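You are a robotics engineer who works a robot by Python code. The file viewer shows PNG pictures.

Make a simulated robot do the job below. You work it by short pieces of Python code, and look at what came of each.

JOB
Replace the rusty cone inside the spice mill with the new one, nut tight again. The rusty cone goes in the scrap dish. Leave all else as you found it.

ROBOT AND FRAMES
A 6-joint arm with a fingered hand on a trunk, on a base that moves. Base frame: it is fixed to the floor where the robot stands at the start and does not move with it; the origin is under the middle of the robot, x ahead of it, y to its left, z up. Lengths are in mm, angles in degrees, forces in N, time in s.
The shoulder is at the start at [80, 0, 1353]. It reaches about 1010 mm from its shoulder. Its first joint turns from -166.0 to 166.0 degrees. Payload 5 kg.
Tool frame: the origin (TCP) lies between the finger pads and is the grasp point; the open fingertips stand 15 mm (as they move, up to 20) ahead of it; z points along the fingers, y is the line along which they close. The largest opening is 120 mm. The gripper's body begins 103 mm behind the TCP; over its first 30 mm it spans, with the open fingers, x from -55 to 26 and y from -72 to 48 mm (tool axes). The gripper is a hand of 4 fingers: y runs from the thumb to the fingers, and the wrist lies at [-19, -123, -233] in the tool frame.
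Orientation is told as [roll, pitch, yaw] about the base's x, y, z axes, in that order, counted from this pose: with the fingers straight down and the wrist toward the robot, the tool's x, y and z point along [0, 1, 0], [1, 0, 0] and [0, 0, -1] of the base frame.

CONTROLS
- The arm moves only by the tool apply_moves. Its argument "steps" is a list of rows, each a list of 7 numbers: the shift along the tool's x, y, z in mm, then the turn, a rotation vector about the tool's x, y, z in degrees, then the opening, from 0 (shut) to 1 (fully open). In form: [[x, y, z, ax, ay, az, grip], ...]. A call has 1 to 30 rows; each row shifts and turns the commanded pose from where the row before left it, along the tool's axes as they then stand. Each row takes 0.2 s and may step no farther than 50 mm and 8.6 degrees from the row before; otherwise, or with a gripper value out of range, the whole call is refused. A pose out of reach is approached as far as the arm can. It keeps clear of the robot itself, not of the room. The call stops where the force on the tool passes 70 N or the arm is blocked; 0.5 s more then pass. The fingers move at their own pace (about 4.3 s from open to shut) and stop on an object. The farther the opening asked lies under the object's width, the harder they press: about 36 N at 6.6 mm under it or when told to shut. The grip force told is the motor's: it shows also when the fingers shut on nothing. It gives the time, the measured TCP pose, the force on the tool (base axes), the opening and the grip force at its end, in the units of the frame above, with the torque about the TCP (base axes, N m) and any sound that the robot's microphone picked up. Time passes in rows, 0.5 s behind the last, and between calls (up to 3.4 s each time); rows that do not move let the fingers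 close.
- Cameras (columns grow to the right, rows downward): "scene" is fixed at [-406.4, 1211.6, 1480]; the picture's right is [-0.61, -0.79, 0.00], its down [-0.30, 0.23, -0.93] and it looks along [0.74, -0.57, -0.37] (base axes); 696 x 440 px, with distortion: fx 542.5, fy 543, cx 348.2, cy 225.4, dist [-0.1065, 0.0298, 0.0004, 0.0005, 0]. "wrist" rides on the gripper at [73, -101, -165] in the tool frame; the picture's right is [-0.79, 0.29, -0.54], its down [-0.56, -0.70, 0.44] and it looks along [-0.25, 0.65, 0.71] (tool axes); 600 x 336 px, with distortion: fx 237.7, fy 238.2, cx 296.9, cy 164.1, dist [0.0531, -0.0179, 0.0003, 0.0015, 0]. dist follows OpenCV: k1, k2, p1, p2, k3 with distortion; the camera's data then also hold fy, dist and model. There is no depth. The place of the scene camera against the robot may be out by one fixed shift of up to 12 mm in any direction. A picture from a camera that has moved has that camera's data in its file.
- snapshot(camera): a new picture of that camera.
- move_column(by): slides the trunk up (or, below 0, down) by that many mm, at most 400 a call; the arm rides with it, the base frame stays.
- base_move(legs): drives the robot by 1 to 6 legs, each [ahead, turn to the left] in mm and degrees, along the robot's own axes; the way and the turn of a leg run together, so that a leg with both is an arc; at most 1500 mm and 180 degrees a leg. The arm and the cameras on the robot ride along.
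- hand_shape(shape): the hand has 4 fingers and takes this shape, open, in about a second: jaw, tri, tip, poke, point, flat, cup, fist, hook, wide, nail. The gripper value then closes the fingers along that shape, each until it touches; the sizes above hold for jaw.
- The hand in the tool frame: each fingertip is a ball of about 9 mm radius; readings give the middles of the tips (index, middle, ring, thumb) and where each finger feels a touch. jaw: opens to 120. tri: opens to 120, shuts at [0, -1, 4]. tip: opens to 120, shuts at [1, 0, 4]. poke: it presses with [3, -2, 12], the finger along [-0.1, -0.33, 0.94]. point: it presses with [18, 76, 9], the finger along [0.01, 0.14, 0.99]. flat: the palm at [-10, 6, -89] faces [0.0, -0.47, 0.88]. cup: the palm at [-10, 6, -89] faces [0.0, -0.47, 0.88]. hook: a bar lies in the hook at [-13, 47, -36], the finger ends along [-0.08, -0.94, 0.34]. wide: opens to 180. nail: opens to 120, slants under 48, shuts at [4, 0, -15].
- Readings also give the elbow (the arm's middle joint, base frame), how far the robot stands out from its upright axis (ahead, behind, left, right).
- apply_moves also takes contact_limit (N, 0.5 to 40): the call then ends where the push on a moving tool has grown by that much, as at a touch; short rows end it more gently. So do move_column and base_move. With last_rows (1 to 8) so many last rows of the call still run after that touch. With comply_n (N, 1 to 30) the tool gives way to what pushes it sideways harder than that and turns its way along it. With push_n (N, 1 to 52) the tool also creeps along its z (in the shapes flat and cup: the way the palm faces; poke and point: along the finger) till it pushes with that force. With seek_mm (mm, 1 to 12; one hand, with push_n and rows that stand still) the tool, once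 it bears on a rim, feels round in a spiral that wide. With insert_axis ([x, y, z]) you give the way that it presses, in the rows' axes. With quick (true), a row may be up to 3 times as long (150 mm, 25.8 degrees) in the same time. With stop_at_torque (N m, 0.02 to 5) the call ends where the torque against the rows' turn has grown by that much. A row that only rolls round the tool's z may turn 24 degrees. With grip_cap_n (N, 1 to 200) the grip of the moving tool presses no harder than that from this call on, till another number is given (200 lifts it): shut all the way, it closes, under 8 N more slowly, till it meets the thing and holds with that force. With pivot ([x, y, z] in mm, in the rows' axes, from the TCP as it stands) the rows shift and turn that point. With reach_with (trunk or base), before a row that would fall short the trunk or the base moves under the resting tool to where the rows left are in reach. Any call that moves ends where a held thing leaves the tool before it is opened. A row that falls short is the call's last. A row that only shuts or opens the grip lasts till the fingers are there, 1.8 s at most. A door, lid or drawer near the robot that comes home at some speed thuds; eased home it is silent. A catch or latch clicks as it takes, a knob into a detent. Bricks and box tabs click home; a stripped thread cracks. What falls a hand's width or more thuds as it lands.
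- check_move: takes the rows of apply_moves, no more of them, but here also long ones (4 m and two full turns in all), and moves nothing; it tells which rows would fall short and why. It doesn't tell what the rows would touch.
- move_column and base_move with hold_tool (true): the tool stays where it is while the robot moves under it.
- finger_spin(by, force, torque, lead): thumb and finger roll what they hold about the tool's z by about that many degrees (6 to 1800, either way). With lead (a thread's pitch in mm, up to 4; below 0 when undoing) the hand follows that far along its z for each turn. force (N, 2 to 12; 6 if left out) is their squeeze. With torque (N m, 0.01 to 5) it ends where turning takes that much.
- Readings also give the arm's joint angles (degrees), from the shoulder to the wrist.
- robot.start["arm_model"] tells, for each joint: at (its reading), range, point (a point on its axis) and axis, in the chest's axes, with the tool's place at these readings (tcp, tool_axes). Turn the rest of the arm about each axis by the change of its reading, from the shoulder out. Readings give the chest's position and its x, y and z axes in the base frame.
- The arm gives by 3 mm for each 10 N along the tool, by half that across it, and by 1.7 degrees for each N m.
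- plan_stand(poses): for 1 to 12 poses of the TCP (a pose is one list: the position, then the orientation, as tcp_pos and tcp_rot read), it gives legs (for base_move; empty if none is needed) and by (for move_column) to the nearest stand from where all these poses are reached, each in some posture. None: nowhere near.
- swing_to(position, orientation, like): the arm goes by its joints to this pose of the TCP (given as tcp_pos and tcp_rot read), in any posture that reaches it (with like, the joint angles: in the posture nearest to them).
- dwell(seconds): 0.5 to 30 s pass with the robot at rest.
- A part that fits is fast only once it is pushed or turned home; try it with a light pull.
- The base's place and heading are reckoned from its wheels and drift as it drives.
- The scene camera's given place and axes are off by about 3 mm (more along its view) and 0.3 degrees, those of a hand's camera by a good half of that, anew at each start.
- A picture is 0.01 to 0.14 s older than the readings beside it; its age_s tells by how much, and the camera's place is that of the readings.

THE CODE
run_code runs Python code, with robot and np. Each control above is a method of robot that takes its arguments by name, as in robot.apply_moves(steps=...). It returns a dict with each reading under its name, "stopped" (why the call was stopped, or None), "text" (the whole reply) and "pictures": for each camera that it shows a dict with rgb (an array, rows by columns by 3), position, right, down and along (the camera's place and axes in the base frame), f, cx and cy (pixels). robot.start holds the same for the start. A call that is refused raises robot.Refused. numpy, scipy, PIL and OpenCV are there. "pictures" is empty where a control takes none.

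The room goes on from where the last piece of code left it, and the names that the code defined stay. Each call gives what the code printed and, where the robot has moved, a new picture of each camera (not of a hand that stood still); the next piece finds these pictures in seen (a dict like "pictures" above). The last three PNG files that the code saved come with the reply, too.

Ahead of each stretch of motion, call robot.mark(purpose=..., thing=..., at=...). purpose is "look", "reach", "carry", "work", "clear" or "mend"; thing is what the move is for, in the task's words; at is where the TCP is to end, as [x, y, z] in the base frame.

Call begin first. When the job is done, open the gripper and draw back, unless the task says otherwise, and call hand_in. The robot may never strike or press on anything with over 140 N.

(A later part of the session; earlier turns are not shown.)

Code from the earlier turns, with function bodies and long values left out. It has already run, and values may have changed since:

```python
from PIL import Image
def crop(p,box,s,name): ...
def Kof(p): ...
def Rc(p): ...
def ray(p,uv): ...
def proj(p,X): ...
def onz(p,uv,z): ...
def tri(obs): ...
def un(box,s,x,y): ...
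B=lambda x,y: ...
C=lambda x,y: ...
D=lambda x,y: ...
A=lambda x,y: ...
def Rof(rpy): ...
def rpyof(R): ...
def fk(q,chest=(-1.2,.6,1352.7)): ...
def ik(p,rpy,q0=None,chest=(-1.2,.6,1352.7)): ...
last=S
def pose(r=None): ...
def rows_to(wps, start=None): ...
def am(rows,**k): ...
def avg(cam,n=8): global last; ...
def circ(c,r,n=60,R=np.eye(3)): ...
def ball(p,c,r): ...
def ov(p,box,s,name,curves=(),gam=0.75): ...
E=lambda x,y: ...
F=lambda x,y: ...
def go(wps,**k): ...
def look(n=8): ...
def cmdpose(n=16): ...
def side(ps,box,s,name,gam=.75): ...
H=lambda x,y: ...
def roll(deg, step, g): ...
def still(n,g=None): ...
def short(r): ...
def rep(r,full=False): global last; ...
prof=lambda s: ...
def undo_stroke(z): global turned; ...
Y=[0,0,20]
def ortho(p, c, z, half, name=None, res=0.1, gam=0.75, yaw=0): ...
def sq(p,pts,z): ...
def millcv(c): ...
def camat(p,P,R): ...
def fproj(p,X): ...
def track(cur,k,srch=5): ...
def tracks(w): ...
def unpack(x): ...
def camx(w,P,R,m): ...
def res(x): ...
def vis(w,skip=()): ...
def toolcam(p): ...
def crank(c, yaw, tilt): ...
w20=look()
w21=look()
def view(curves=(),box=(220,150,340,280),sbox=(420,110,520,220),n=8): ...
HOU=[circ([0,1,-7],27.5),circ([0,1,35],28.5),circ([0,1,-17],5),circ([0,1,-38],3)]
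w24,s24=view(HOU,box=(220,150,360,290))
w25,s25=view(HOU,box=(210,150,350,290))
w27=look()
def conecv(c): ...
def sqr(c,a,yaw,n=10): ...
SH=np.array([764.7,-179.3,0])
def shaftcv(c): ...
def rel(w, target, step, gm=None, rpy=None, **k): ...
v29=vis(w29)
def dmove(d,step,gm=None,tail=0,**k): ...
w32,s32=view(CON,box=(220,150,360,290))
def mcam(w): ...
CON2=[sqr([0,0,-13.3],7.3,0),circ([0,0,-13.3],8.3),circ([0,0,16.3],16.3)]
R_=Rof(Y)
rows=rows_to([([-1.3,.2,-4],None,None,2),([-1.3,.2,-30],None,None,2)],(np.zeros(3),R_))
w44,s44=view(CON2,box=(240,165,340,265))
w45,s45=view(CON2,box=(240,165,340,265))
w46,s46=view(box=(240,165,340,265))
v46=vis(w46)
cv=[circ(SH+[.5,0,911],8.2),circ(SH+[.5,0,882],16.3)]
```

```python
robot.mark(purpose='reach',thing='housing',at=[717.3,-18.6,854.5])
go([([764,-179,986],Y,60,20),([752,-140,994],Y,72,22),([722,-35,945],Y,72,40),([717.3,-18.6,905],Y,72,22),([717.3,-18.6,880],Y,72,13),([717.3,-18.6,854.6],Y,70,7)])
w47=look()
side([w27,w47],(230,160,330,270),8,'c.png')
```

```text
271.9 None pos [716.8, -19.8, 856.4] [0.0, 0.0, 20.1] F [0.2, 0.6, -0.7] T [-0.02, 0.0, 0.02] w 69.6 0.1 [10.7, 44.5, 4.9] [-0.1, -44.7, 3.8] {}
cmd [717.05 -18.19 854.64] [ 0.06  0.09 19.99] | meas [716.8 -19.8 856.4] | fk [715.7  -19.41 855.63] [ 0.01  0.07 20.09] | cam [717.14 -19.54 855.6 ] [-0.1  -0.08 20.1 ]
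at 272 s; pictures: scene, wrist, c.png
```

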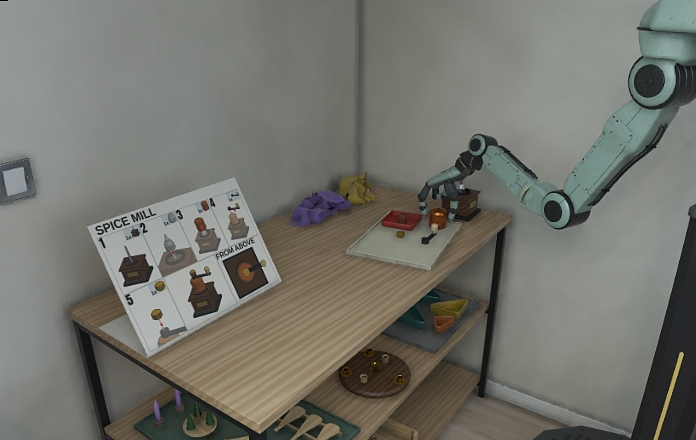

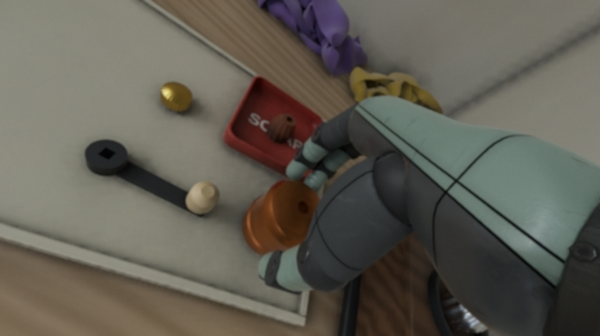

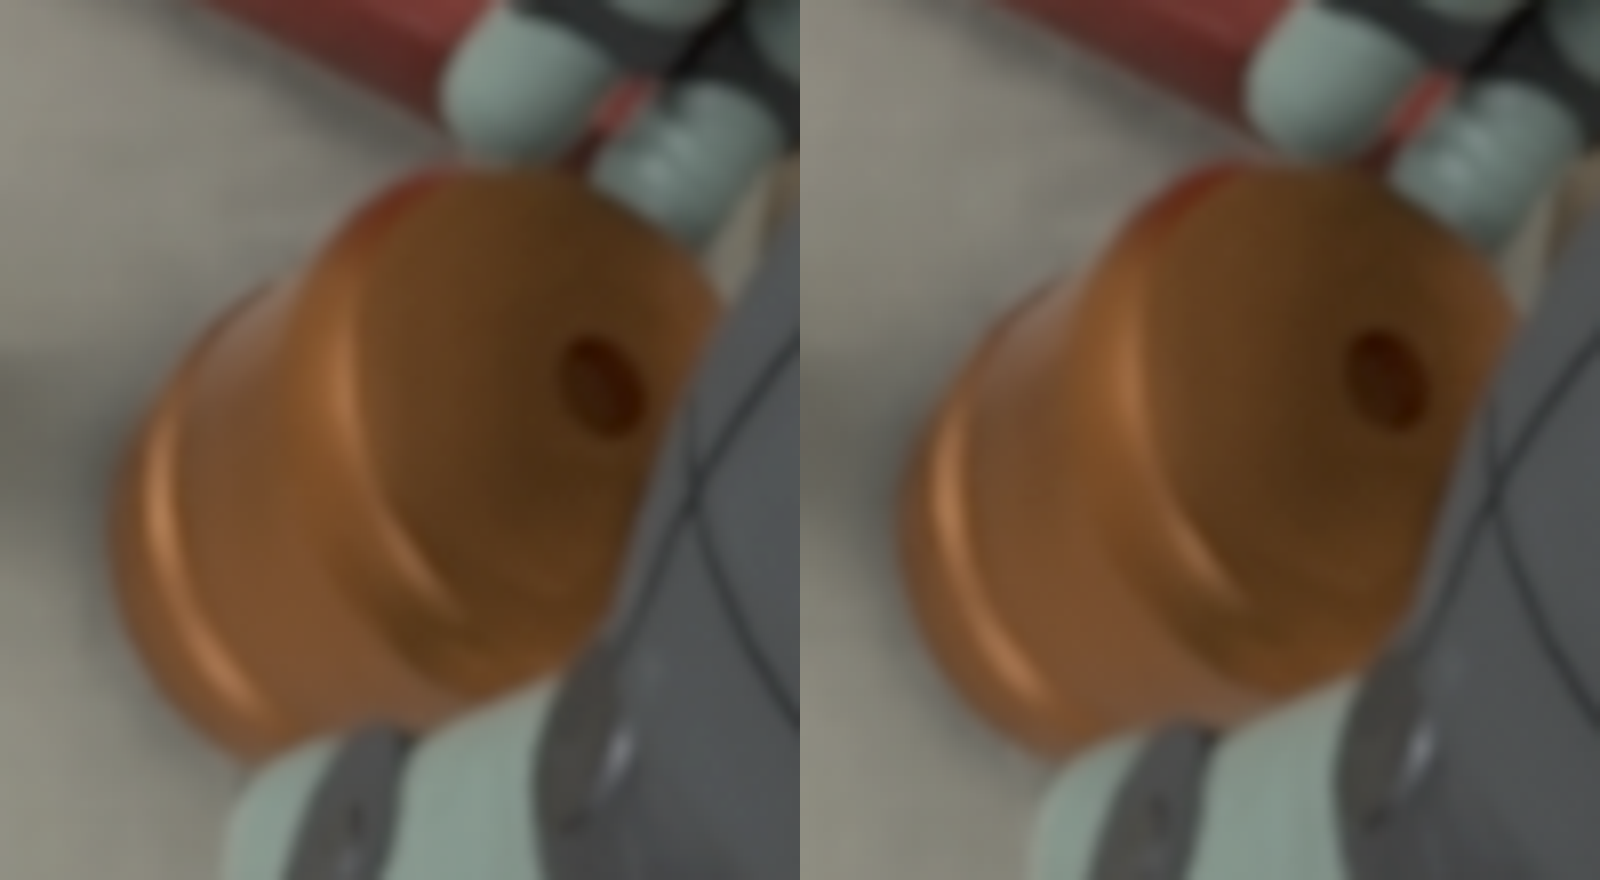

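```python
am([[.6,.5,.6,0,0,0,60/120]]+still(3,0),grip_cap_n=14)
w48=look()
robot.mark(purpose='carry',thing='housing',at=[765,-179,928])
go([([717.5,-18,880],Y,0,10),([722,-35,960],Y,0,28),([742,-100,1025],Y,0,32),([762,-170,1032],Y,0,22),([764.6,-179,1028],Y,0,6),([764.6,-179,1003],Y,0,7)])
w49,s49=view(HOU,box=(210,150,350,290));v49=vis(w49)
side([w25,w48,w49],(235,165,325,270),6,'c.png')
```

```text
274.2 None pos [717.0, -19.6, 856.1] [0.0, -0.1, 20.1] F [0.16, 0.38, 0.09] T [-0.03, -0.05, -0.05] w 47.5 14.1 [10.9, 33.3, 4.7] [-0.2, -33.8, 2.5] {'touch': [[10.7, 26.7, 4.8], [-9.9, 26.9, 5.3], None, [-0.3, -27.2, 3.6]]}
cmd [717.44 -17.61 854.16] [ 0.12  0.06 20.01] | meas [717.  -19.6 856.1] | fk [716.54 -19.45 855.99] [-0.06 -0.11 20.03] | cam [717.41 -19.35 855.28] [-0.1  -0.18 20.07]
278.6 None pos [764.5, -180.4, 1004.1] [0.0, 0.0, 20.1] F [-0.1, -0.4, -2.5] T [0.0, 0.02, 0.02] w 47.0 13.9 [10.9, 33.3, 4.7] [0.5, -34.7, 2.7] {'touch': [[9.9, 26.9, 4.9], [-9.9, 26.9, 5.0], None, [-1.3, -27.2, 3.1]]}
cmd [ 764.38 -178.86 1003.27] [-0.06  0.03 19.99] | meas [ 764.5 -180.4 1004.1] | fk [ 763.52 -179.23 1004.95] [-0.    0.04 20.12] | cam [ 764.44 -179.34 1002.9 ] [-0.19  0.01 20.12]
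vis [ 764.67 -179.31 1004.32] [ 0.   -0.01 20.11] 10 rms 0.57
at 279 s; pictures: scene, wrist, a.png, b.png, c.png
```

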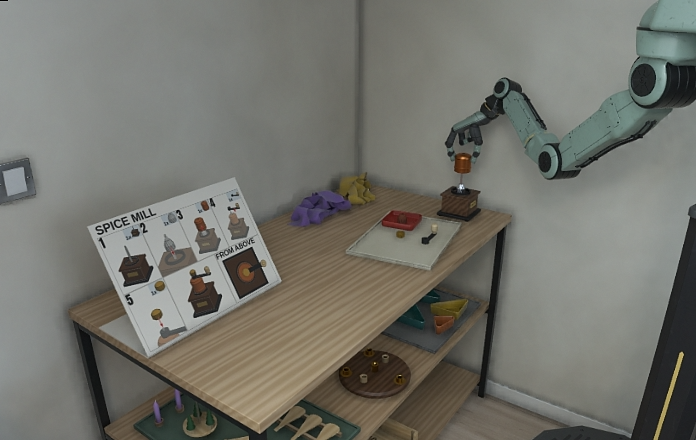

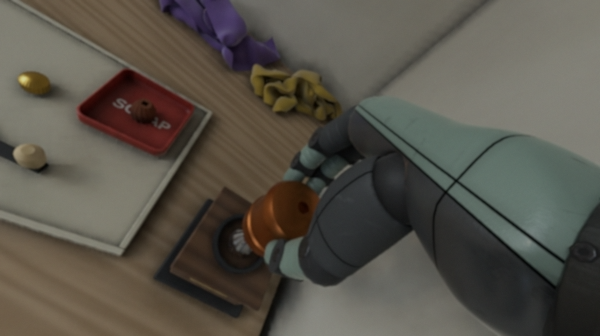

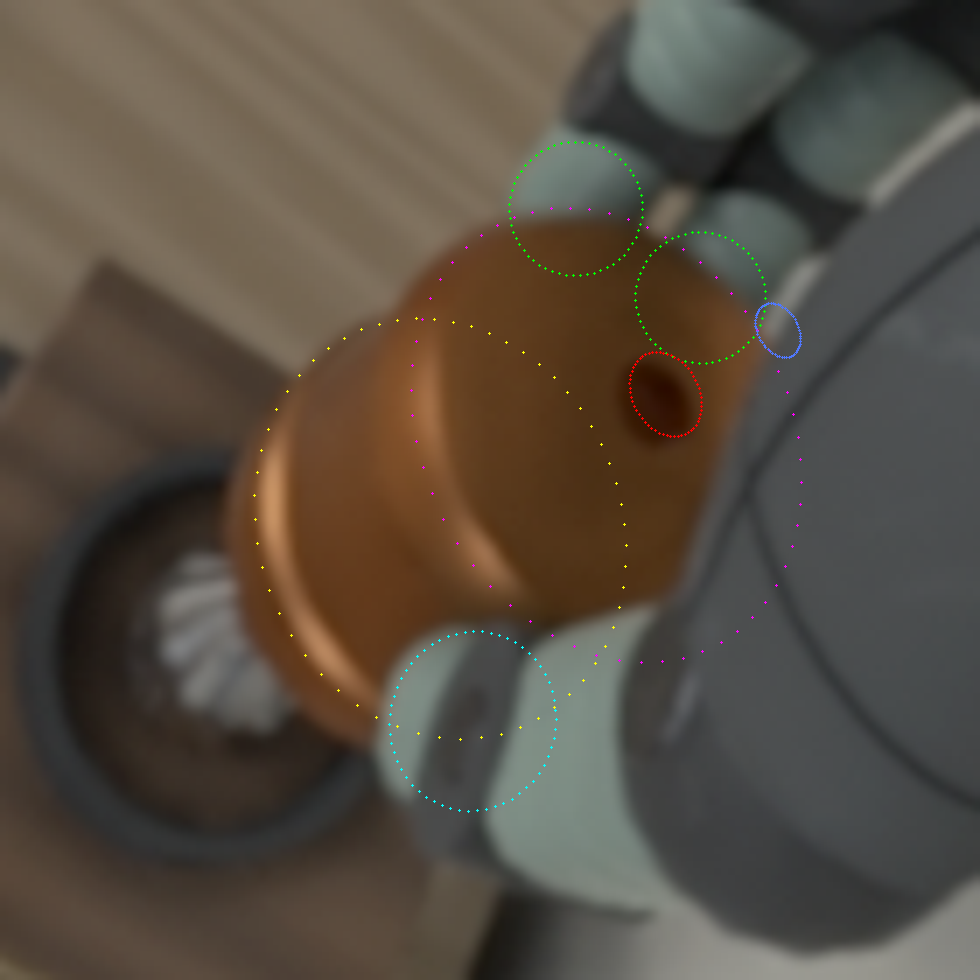

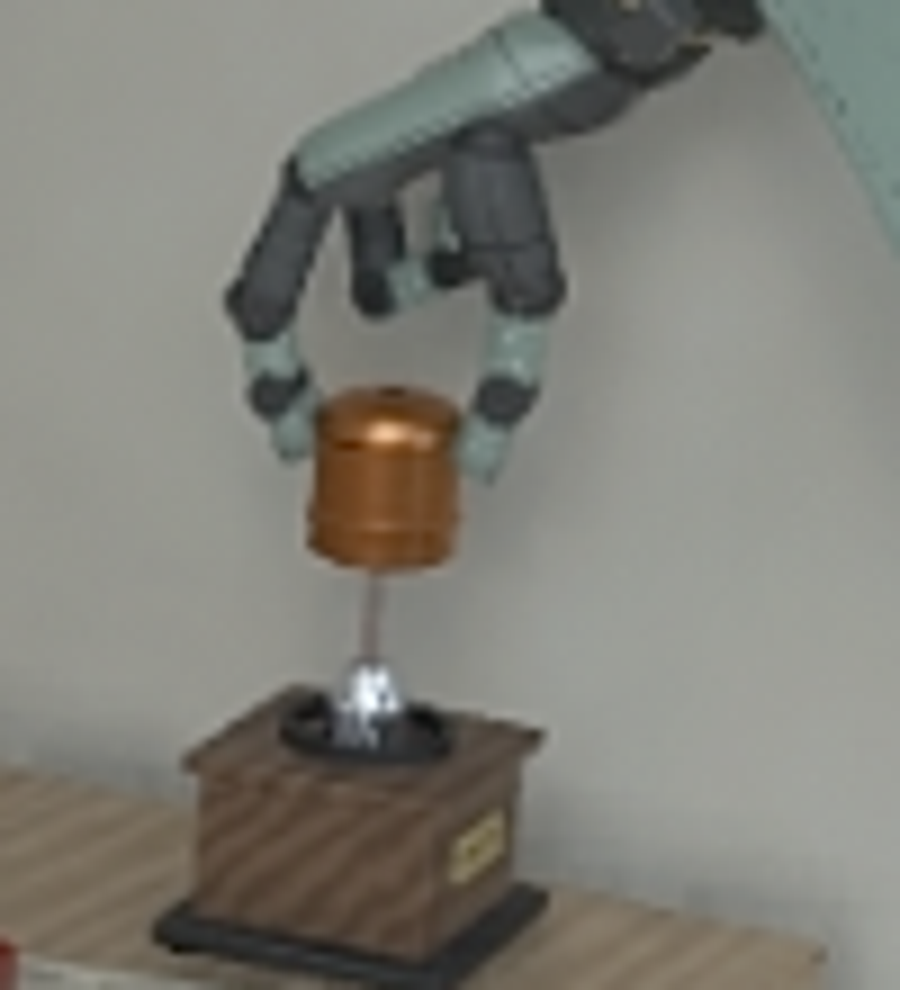

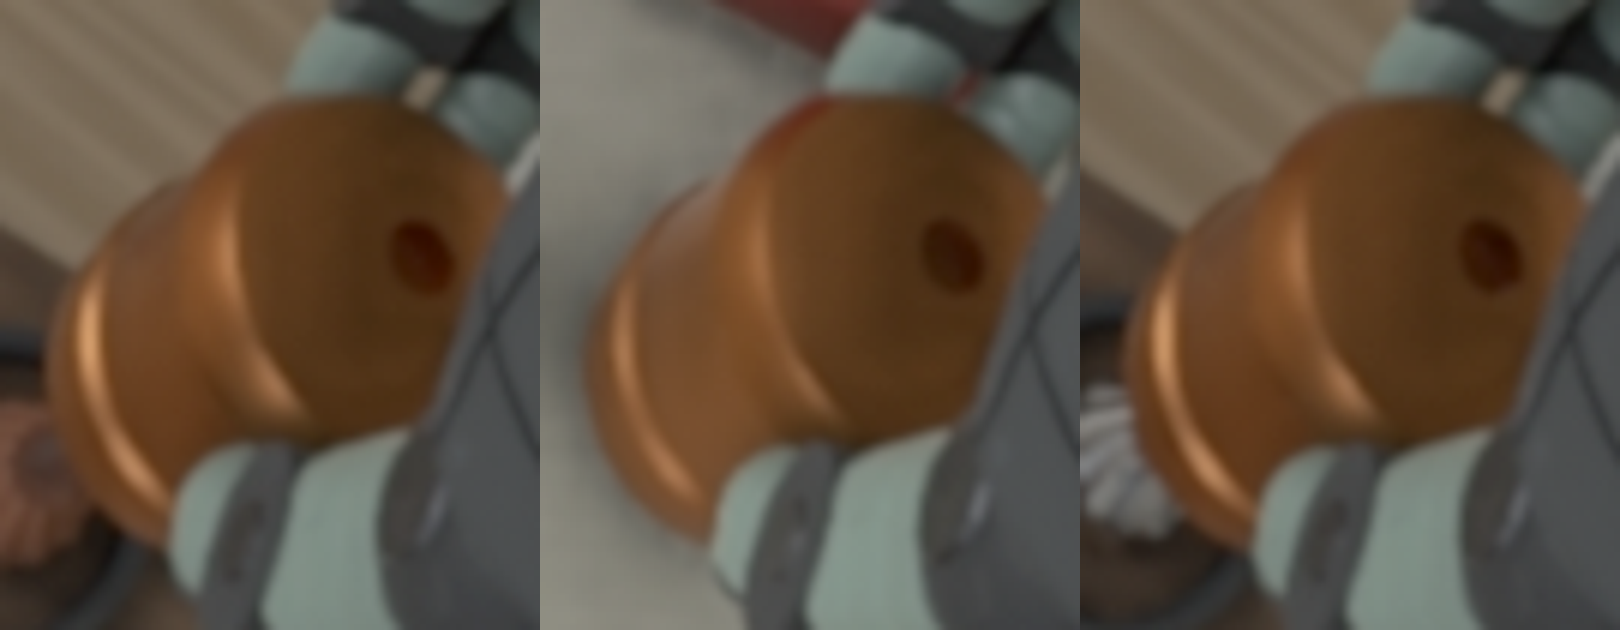

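```python
am(rows_to([([.1,0,-40],None,None,5),([.1,0,-80],None,None,3)],(np.zeros(3),R_)),contact_limit=5)
w50,s50=view(HOU,box=(210,150,350,290));v50=vis(w50)
side([w24,w50],(230,165,330,275),8,'c.png')
```

```text
283.9 stopped in row 23: the force on the tool changed by as much as was asked; the commanded pose now lies on the row's line, as far along as the tool got pos [764.7, -179.4, 929.3] [0.0, -0.1, 20.1] F [0.9, -0.2, -0.4] T [0.01, -0.04, -0.02] w 47.1 13.7 [10.9, 33.3, 4.7] [-1.3, -34.4, 3.2] {'touch': [[10.5, 25.2, 5.2], [-10.3, 27.4, 4.7], None, [-1.5, -27.2, 3.1]], 'stopped in row 23': "the force on the tool changed by as much as was asked; the commanded pose now lies on the row's line, as far along as the tool got"}
cmd [ 764.47 -178.65  928.27] [-0.12  0.09 19.9 ] | meas [ 764.7 -179.4  929.3] | fk [ 763.99 -179.34  929.14] [-0.07 -0.06 20.04] | cam [ 765.61 -179.15  927.18] [-0.11 -0.08 20.11]
vis [ 765.17 -178.41  928.61] [ 0.03 -0.05 20.09] 8 rms 0.96
at 284 s; pictures: scene, wrist, a.png, b.png, c.png
```

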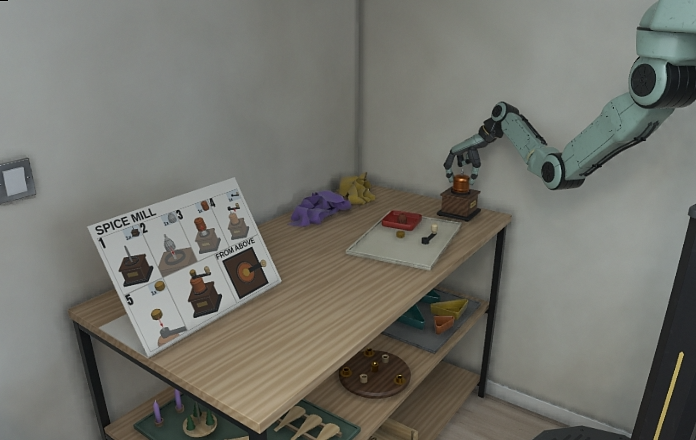

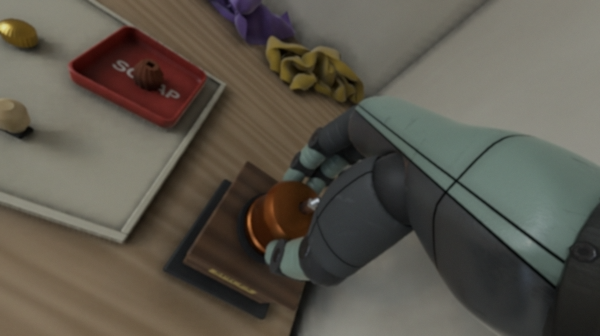

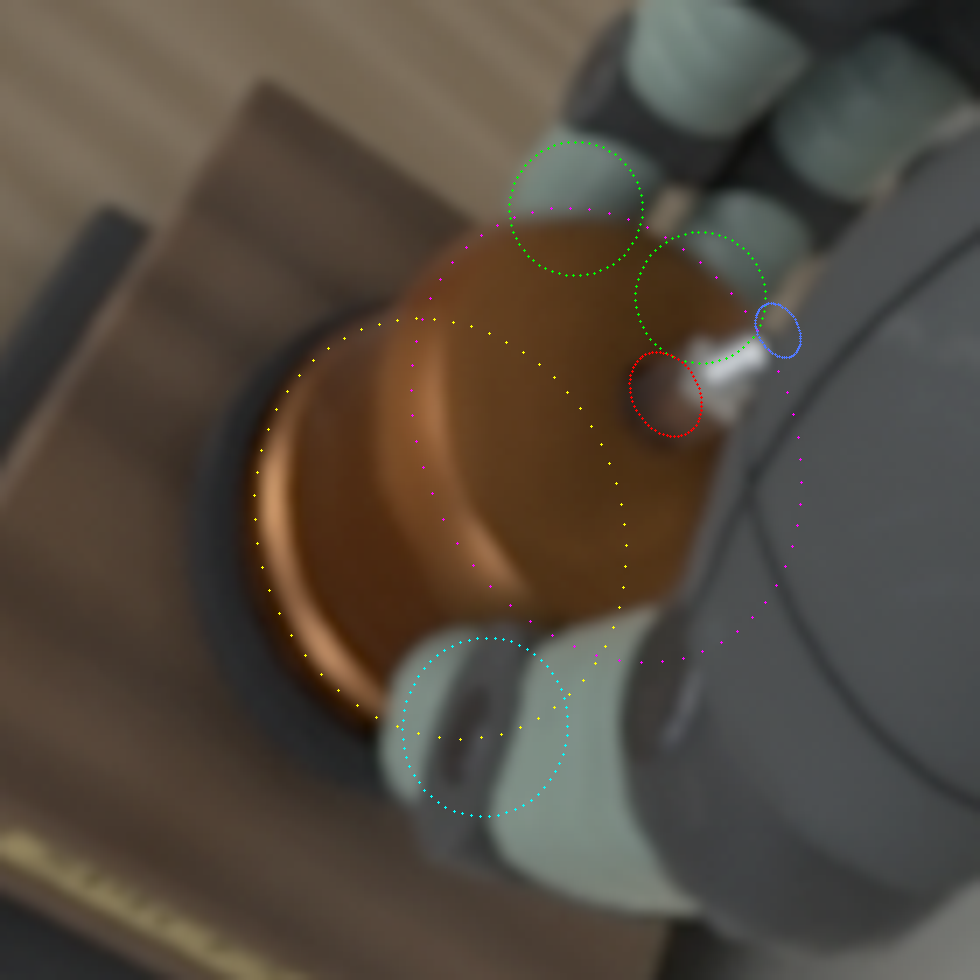

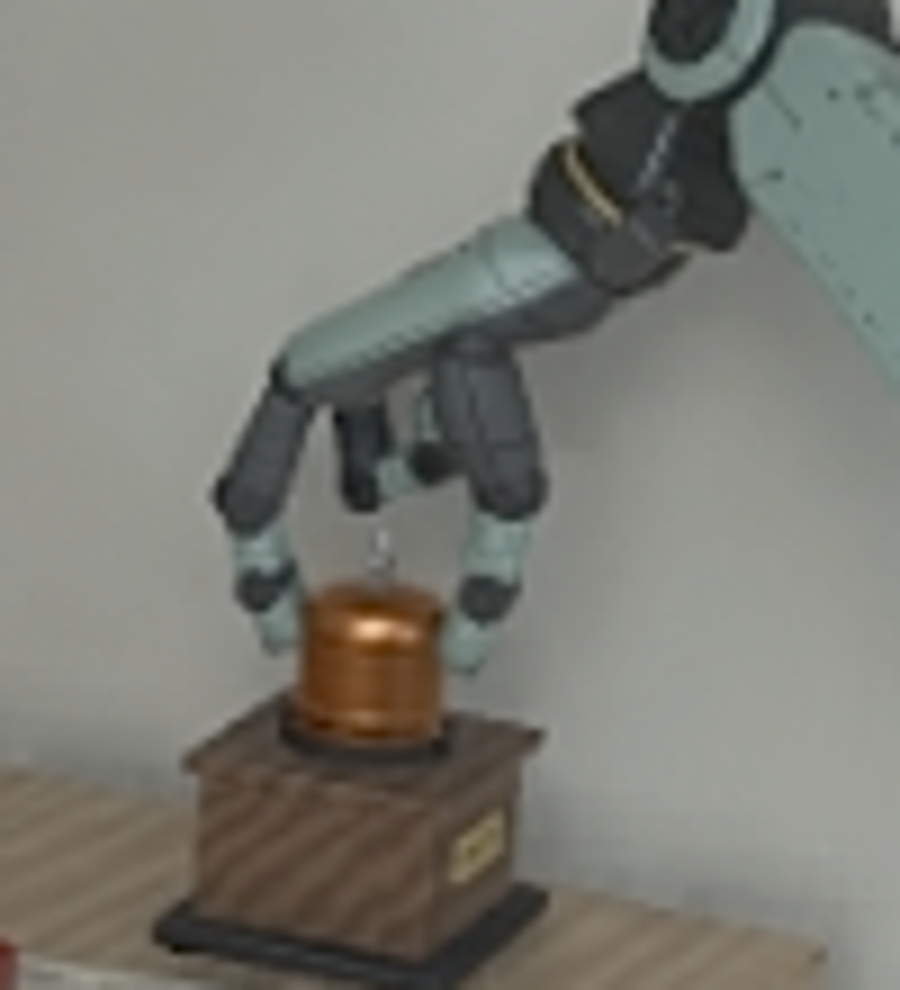

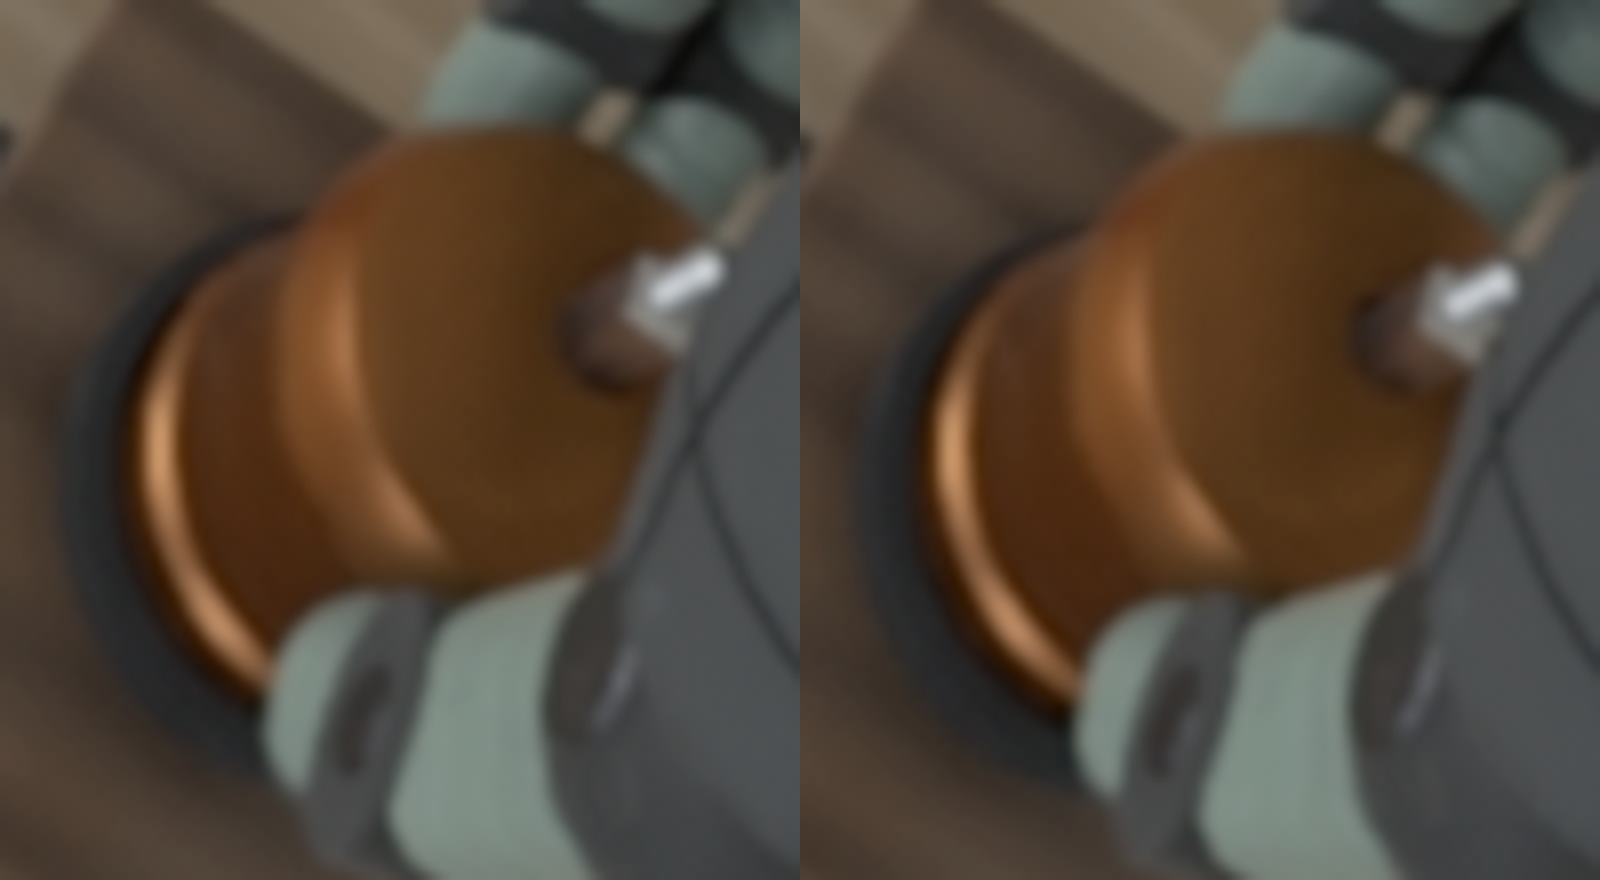

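```python
ims=[ortho(mcam(w),[660,75],z,60,res=.2,yaw=24) for w in (w27,w47) for z in (813.3,825.3)]
Image.fromarray(np.vstack([np.hstack(ims[:2]),np.hstack(ims[2:])])).save('a.png')
print(tri([(mcam(w47),(106,154)),(mcam(w20),un((240,190),6,336,160)),(mcam(w21),un((240,190),6,77,267))]))
for w,uv in ((w20,un((240,190),6,336,160)),(w21,un((240,190),6,77,267))): print(onz(mcam(w),uv,825.3))
```

```text
(array([648.72, 105.9 , 822.61]), [np.float64(0.591479151413326), np.float64(0.4010482003124643), np.float64(0.8973432969708716)])
[646.61 106.1  825.3 ]
[648.15 106.78 825.3 ]
at 284 s; pictures: a.png
```

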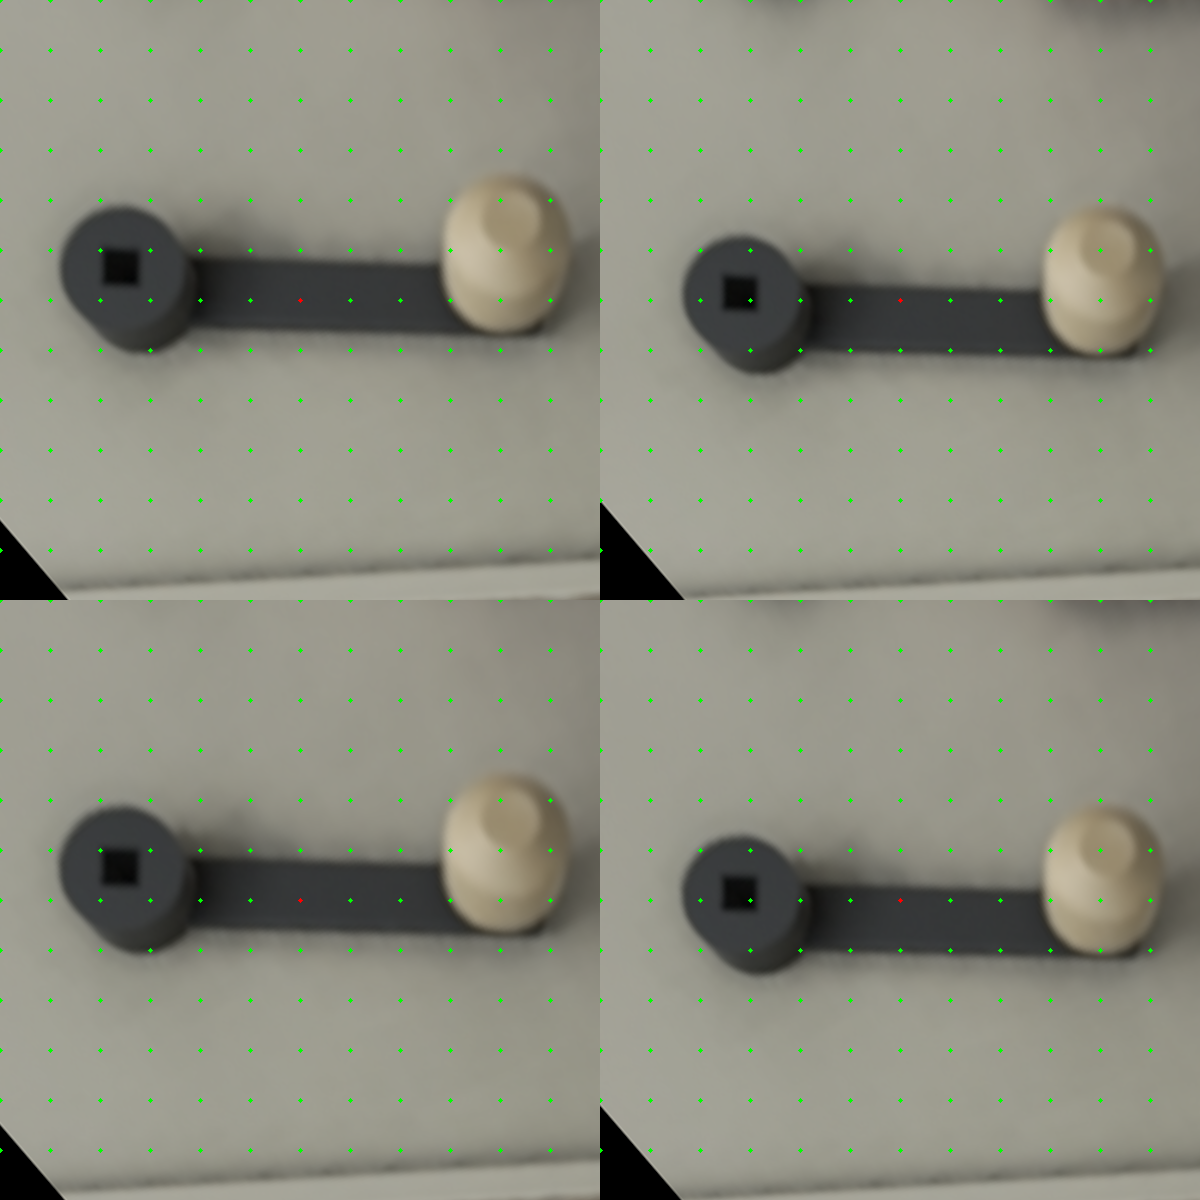

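```python
robot.mark(purpose='clear',thing='housing',at=[764.5,-179,988])
am([[0,0,.8,0,0,0,0]]+still(1,70/120))
Y3=[0,0,22.6]
robot.mark(purpose='reach',thing='crank',at=[646.8,105.4,824.5])
go([([764.5,-179,986],Y,70,20),([750,-140,992],Y,50,24),([670,60,910],Y3,34,44),([646.8,105.4,875],Y3,34,22),([646.8,105.4,850],Y3,34,13),([646.8,105.4,832],Y3,32,6)])
HUB2=[circ([-.4,1.3,8],11.7),sqr([-.4,1.3,8],7.3,0)]
w51,s51=view(HUB2,box=(240,160,390,290),sbox=(370,170,470,270));print(last['fingertips'])
```

```text
285.6 None pos [764.0, -178.4, 928.4] [0.0, 0.0, 20.1] F [-0.2, 0.8, 0.2] T [-0.01, -0.04, -0.02] w 70.5 0.1 [10.4, 45.2, 5.4] [0.2, -45.3, 4.0] {}
289.8 None pos [648.2, 106.1, 831.8] [-0.3, 0.1, 22.3] F [-0.6, -0.2, 0.3] T [0.0, -0.01, -0.01] w 33.0 0.2 [11.4, 25.4, 4.7] [0.2, -26.4, 3.6] {}
cmd [647.08 105.44 831.25] [-0.01  0.09 22.56] | meas [648.2 106.1 831.8] | fk [647.2  105.99 831.68] [-0.21  0.01 22.34] | cam [647.11 104.58 830.41] [-0.35  0.08 22.39]
[[11.4, 25.4, 4.7], [-11.1, 25.5, 3.3], [-33.4, -9.2, -65.8], [0.2, -26.4, 3.6]]
at 290 s; pictures: scene, wrist, a.png, b.png
```

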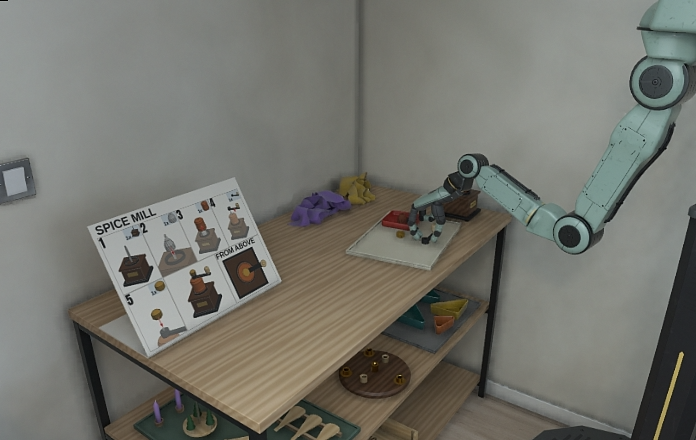

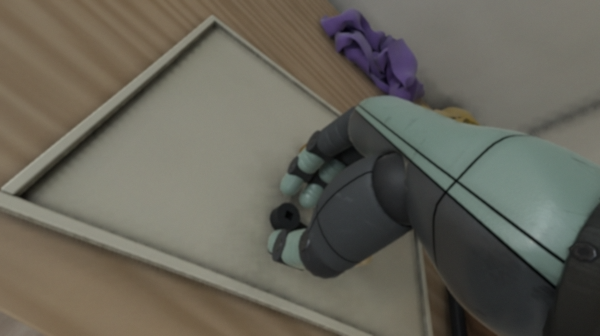

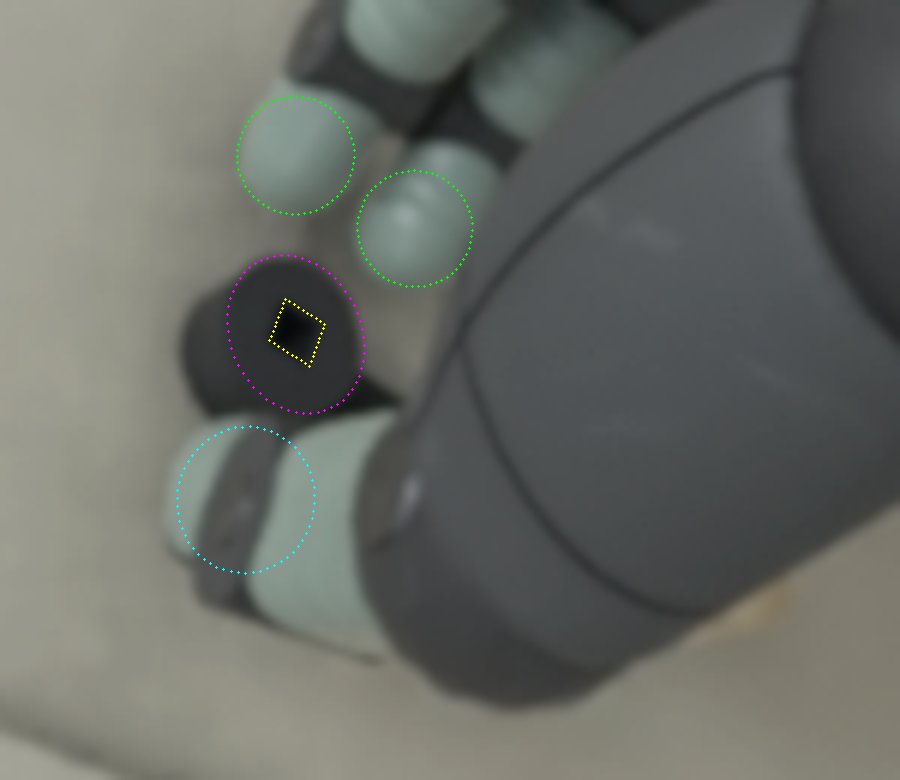

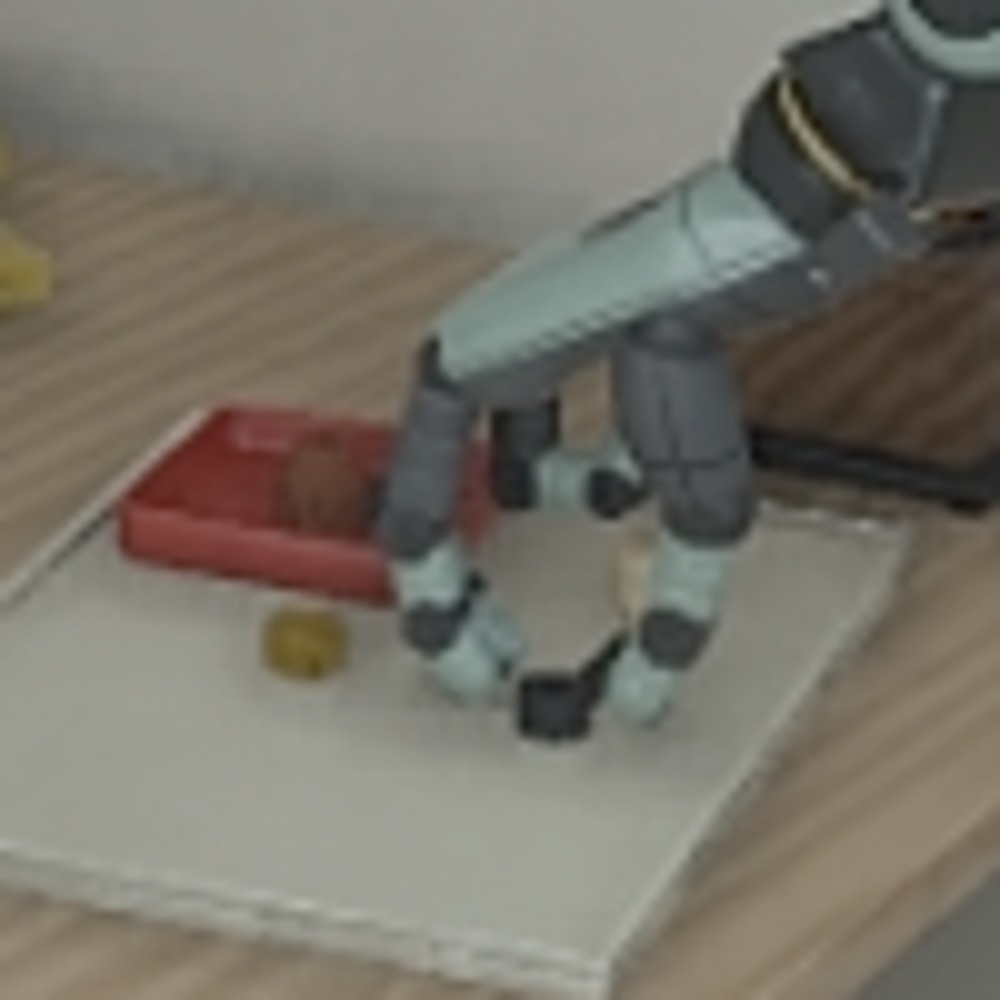

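```python
am([[0,0,2.4,0,0,0,27/120]]*3,contact_limit=3)
w52=look()
am(still(4,0),grip_cap_n=20);print(last['fingertips'])
HUB2=[circ([-.4,1.3,.5],11.7),sqr([-.4,1.3,.5],7.3,0)]
w53,s53=view(HUB2,box=(240,160,390,290),sbox=(370,170,470,270))
side([w52,w53],(265,180,390,280),7,'c.png')
```

```text
290.9 None pos [648.3, 105.7, 824.0] [-0.3, 0.1, 22.3] F [-0.5, 0.9, 0.4] T [0.0, 0.02, -0.01] w 26.4 0.0 [11.2, 22.2, 5.2] [0.3, -23.4, 3.0] {}
cmd [647.03 105.24 824.27] [ 0.04  0.07 22.56] | meas [648.3 105.7 824. ] | fk [646.67 105.74 825.2 ] [-0.28 -0.09 22.32] | cam [645.71 104.98 822.71] [-0.33 -0.03 22.33]
292.7 None pos [648.1, 105.7, 823.8] [-0.4, 0.1, 22.3] F [0.21, 0.02, -0.08] T [0.01, 0.0, 0.01] w 15.5 13.8 [10.7, 16.1, 4.0] [0.0, -17.4, 3.5] {'touch': [[6.7, 10.8, 3.3], [-8.0, 10.9, 4.2], None, [0.3, -10.9, 2.5]]}
[[10.7, 16.1, 4.0], [-11.2, 16.1, 4.9], [-33.1, -6.9, -74.7], [0.0, -17.4, 3.5]]
cmd [646.97 105.32 824.54] [-0.01  0.1  22.55] | meas [648.1 105.7 823.8] | fk [646.58 105.66 825.18] [-0.34 -0.09 22.4 ] | cam [645.52 104.71 822.64] [-0.37 -0.04 22.35]
at 293 s; pictures: scene, wrist, a.png, b.png, c.png
```

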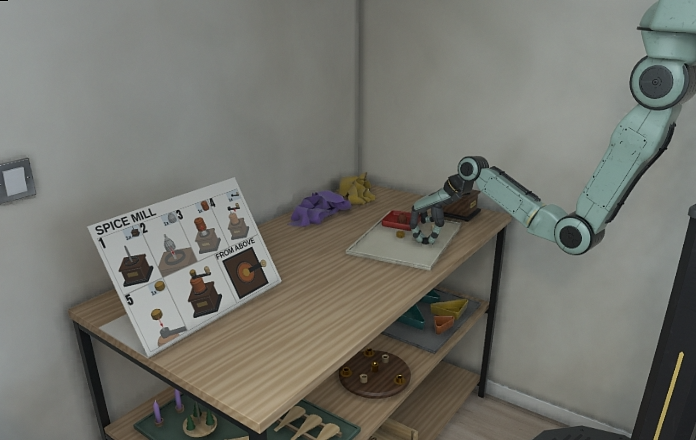

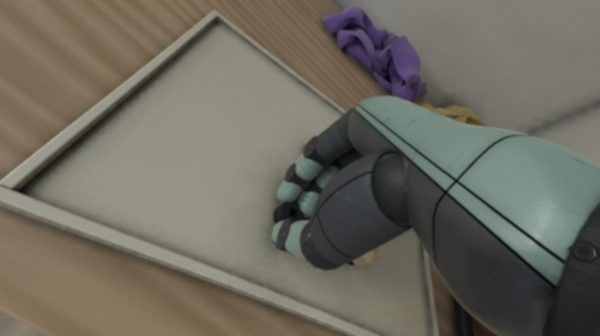

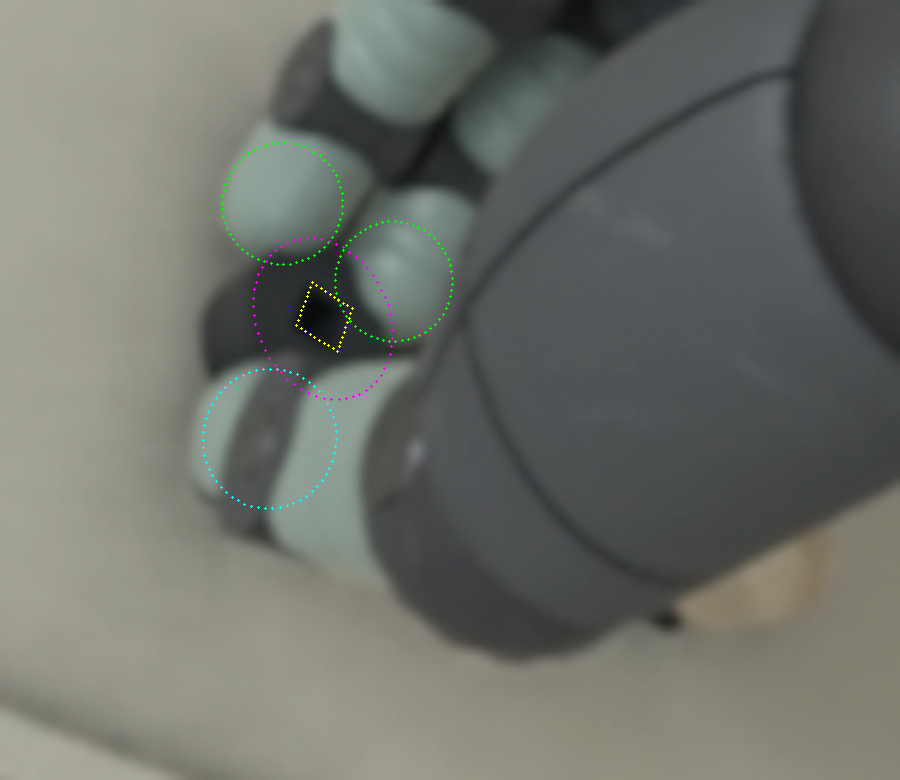

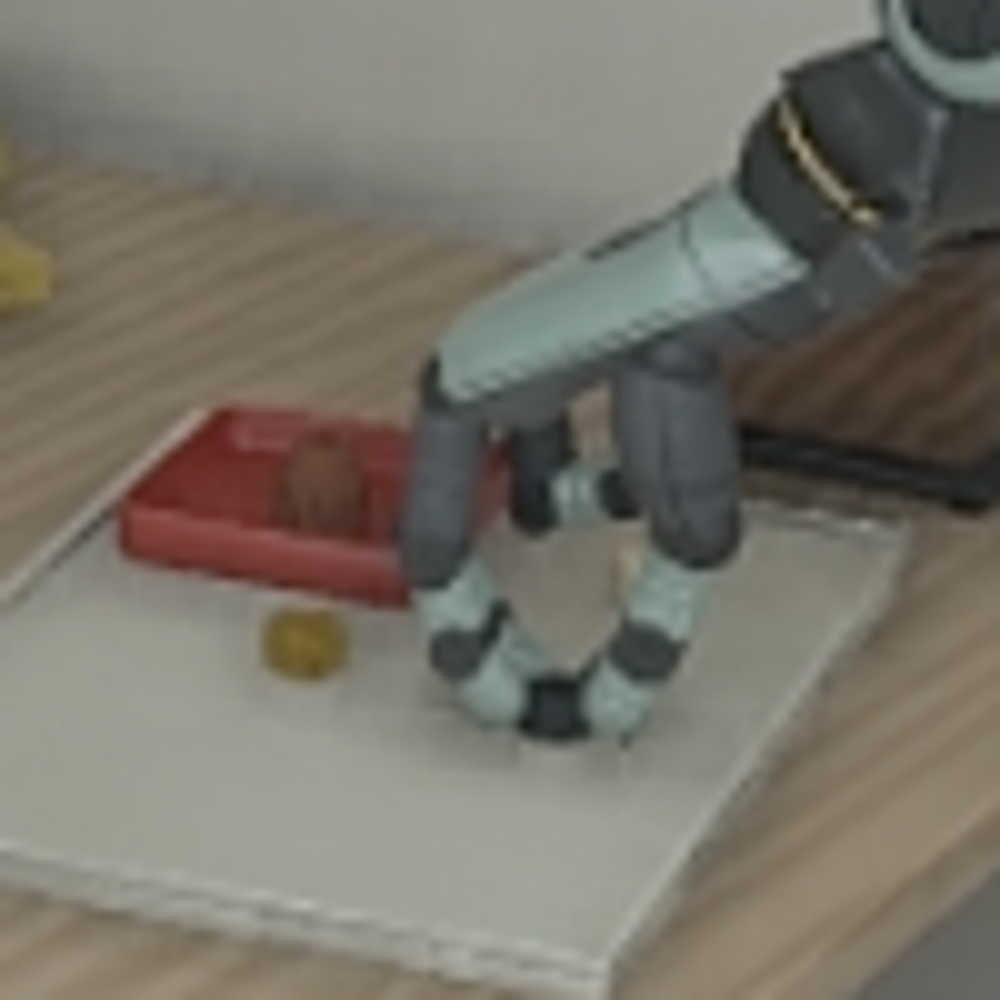

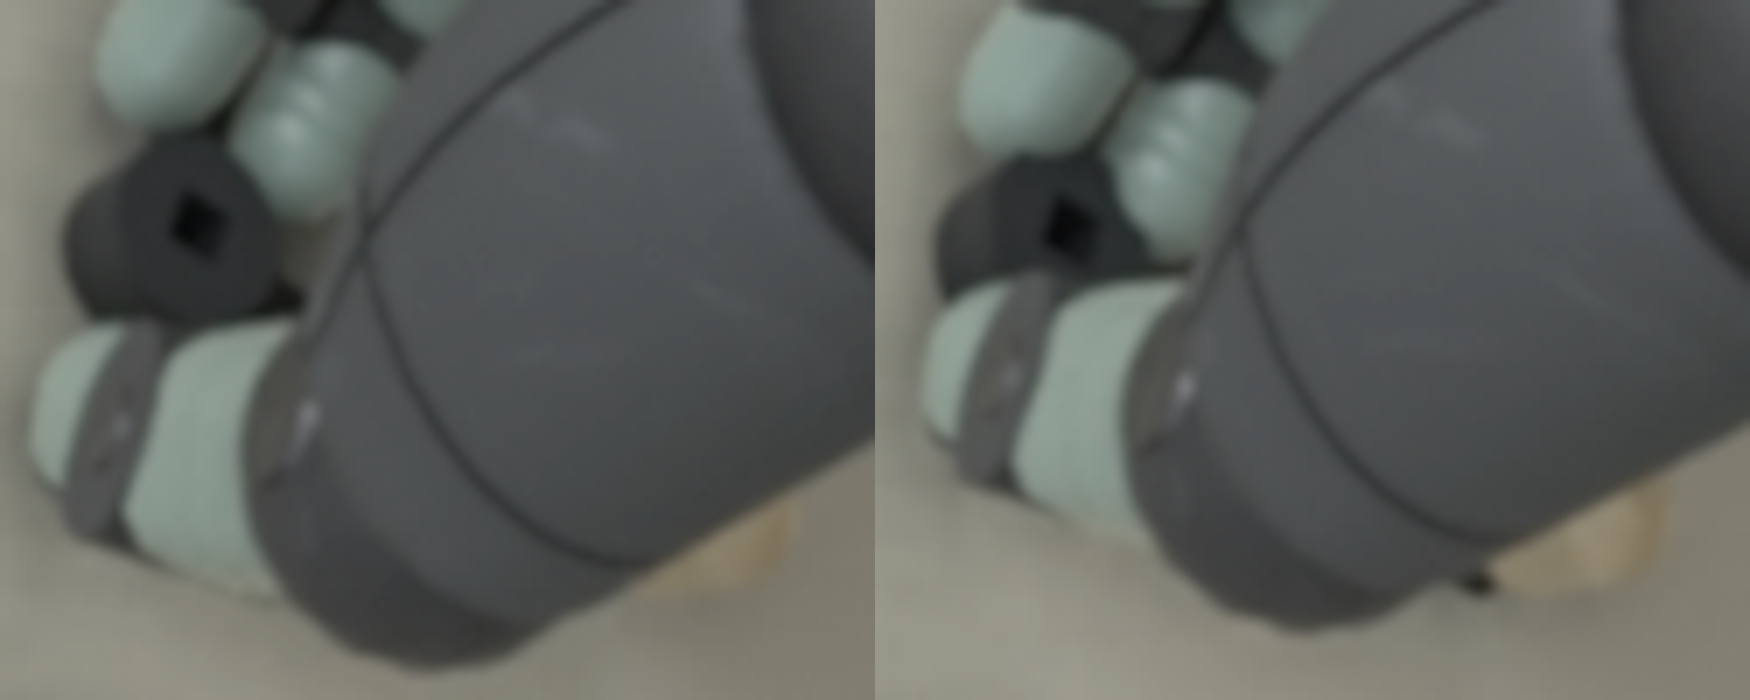

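```python
robot.mark(purpose='carry',thing='crank',at=[764,-179.4,960])
go([([647,105.3,836],Y3,0,6),([650,98,875],Y3,0,14)])
w54=look();print(last['fingertips'])
side([w53,w54],(265,180,390,280),7,'c.png')
```

```text
294.2 None pos [648.2, 98.7, 874.8] [-0.3, 0.0, 22.2] F [-0.4, 0.1, -0.1] T [0.03, 0.02, -0.03] w 15.3 19.9 [12.1, 15.5, 3.5] [-0.1, -17.0, 3.1] {'touch': [[7.7, 11.3, 4.1], [-8.9, 10.6, 3.9], None, [-0.1, -10.1, 3.7]]}
cmd [650.25  98.21 874.94] [-0.06 -0.1  22.54] | meas [648.2  98.7 874.8] | fk [648.89  99.1  876.14] [-0.22 -0.14 22.41] | cam [649.62  97.17 873.98] [-0.32 -0.01 22.35]
[[12.1, 15.5, 3.5], [-12.3, 16.5, 5.4], [-34.3, -5.1, -77.8], [-0.1, -17.0, 3.1]]
at 294 s; pictures: scene, wrist, c.png
```

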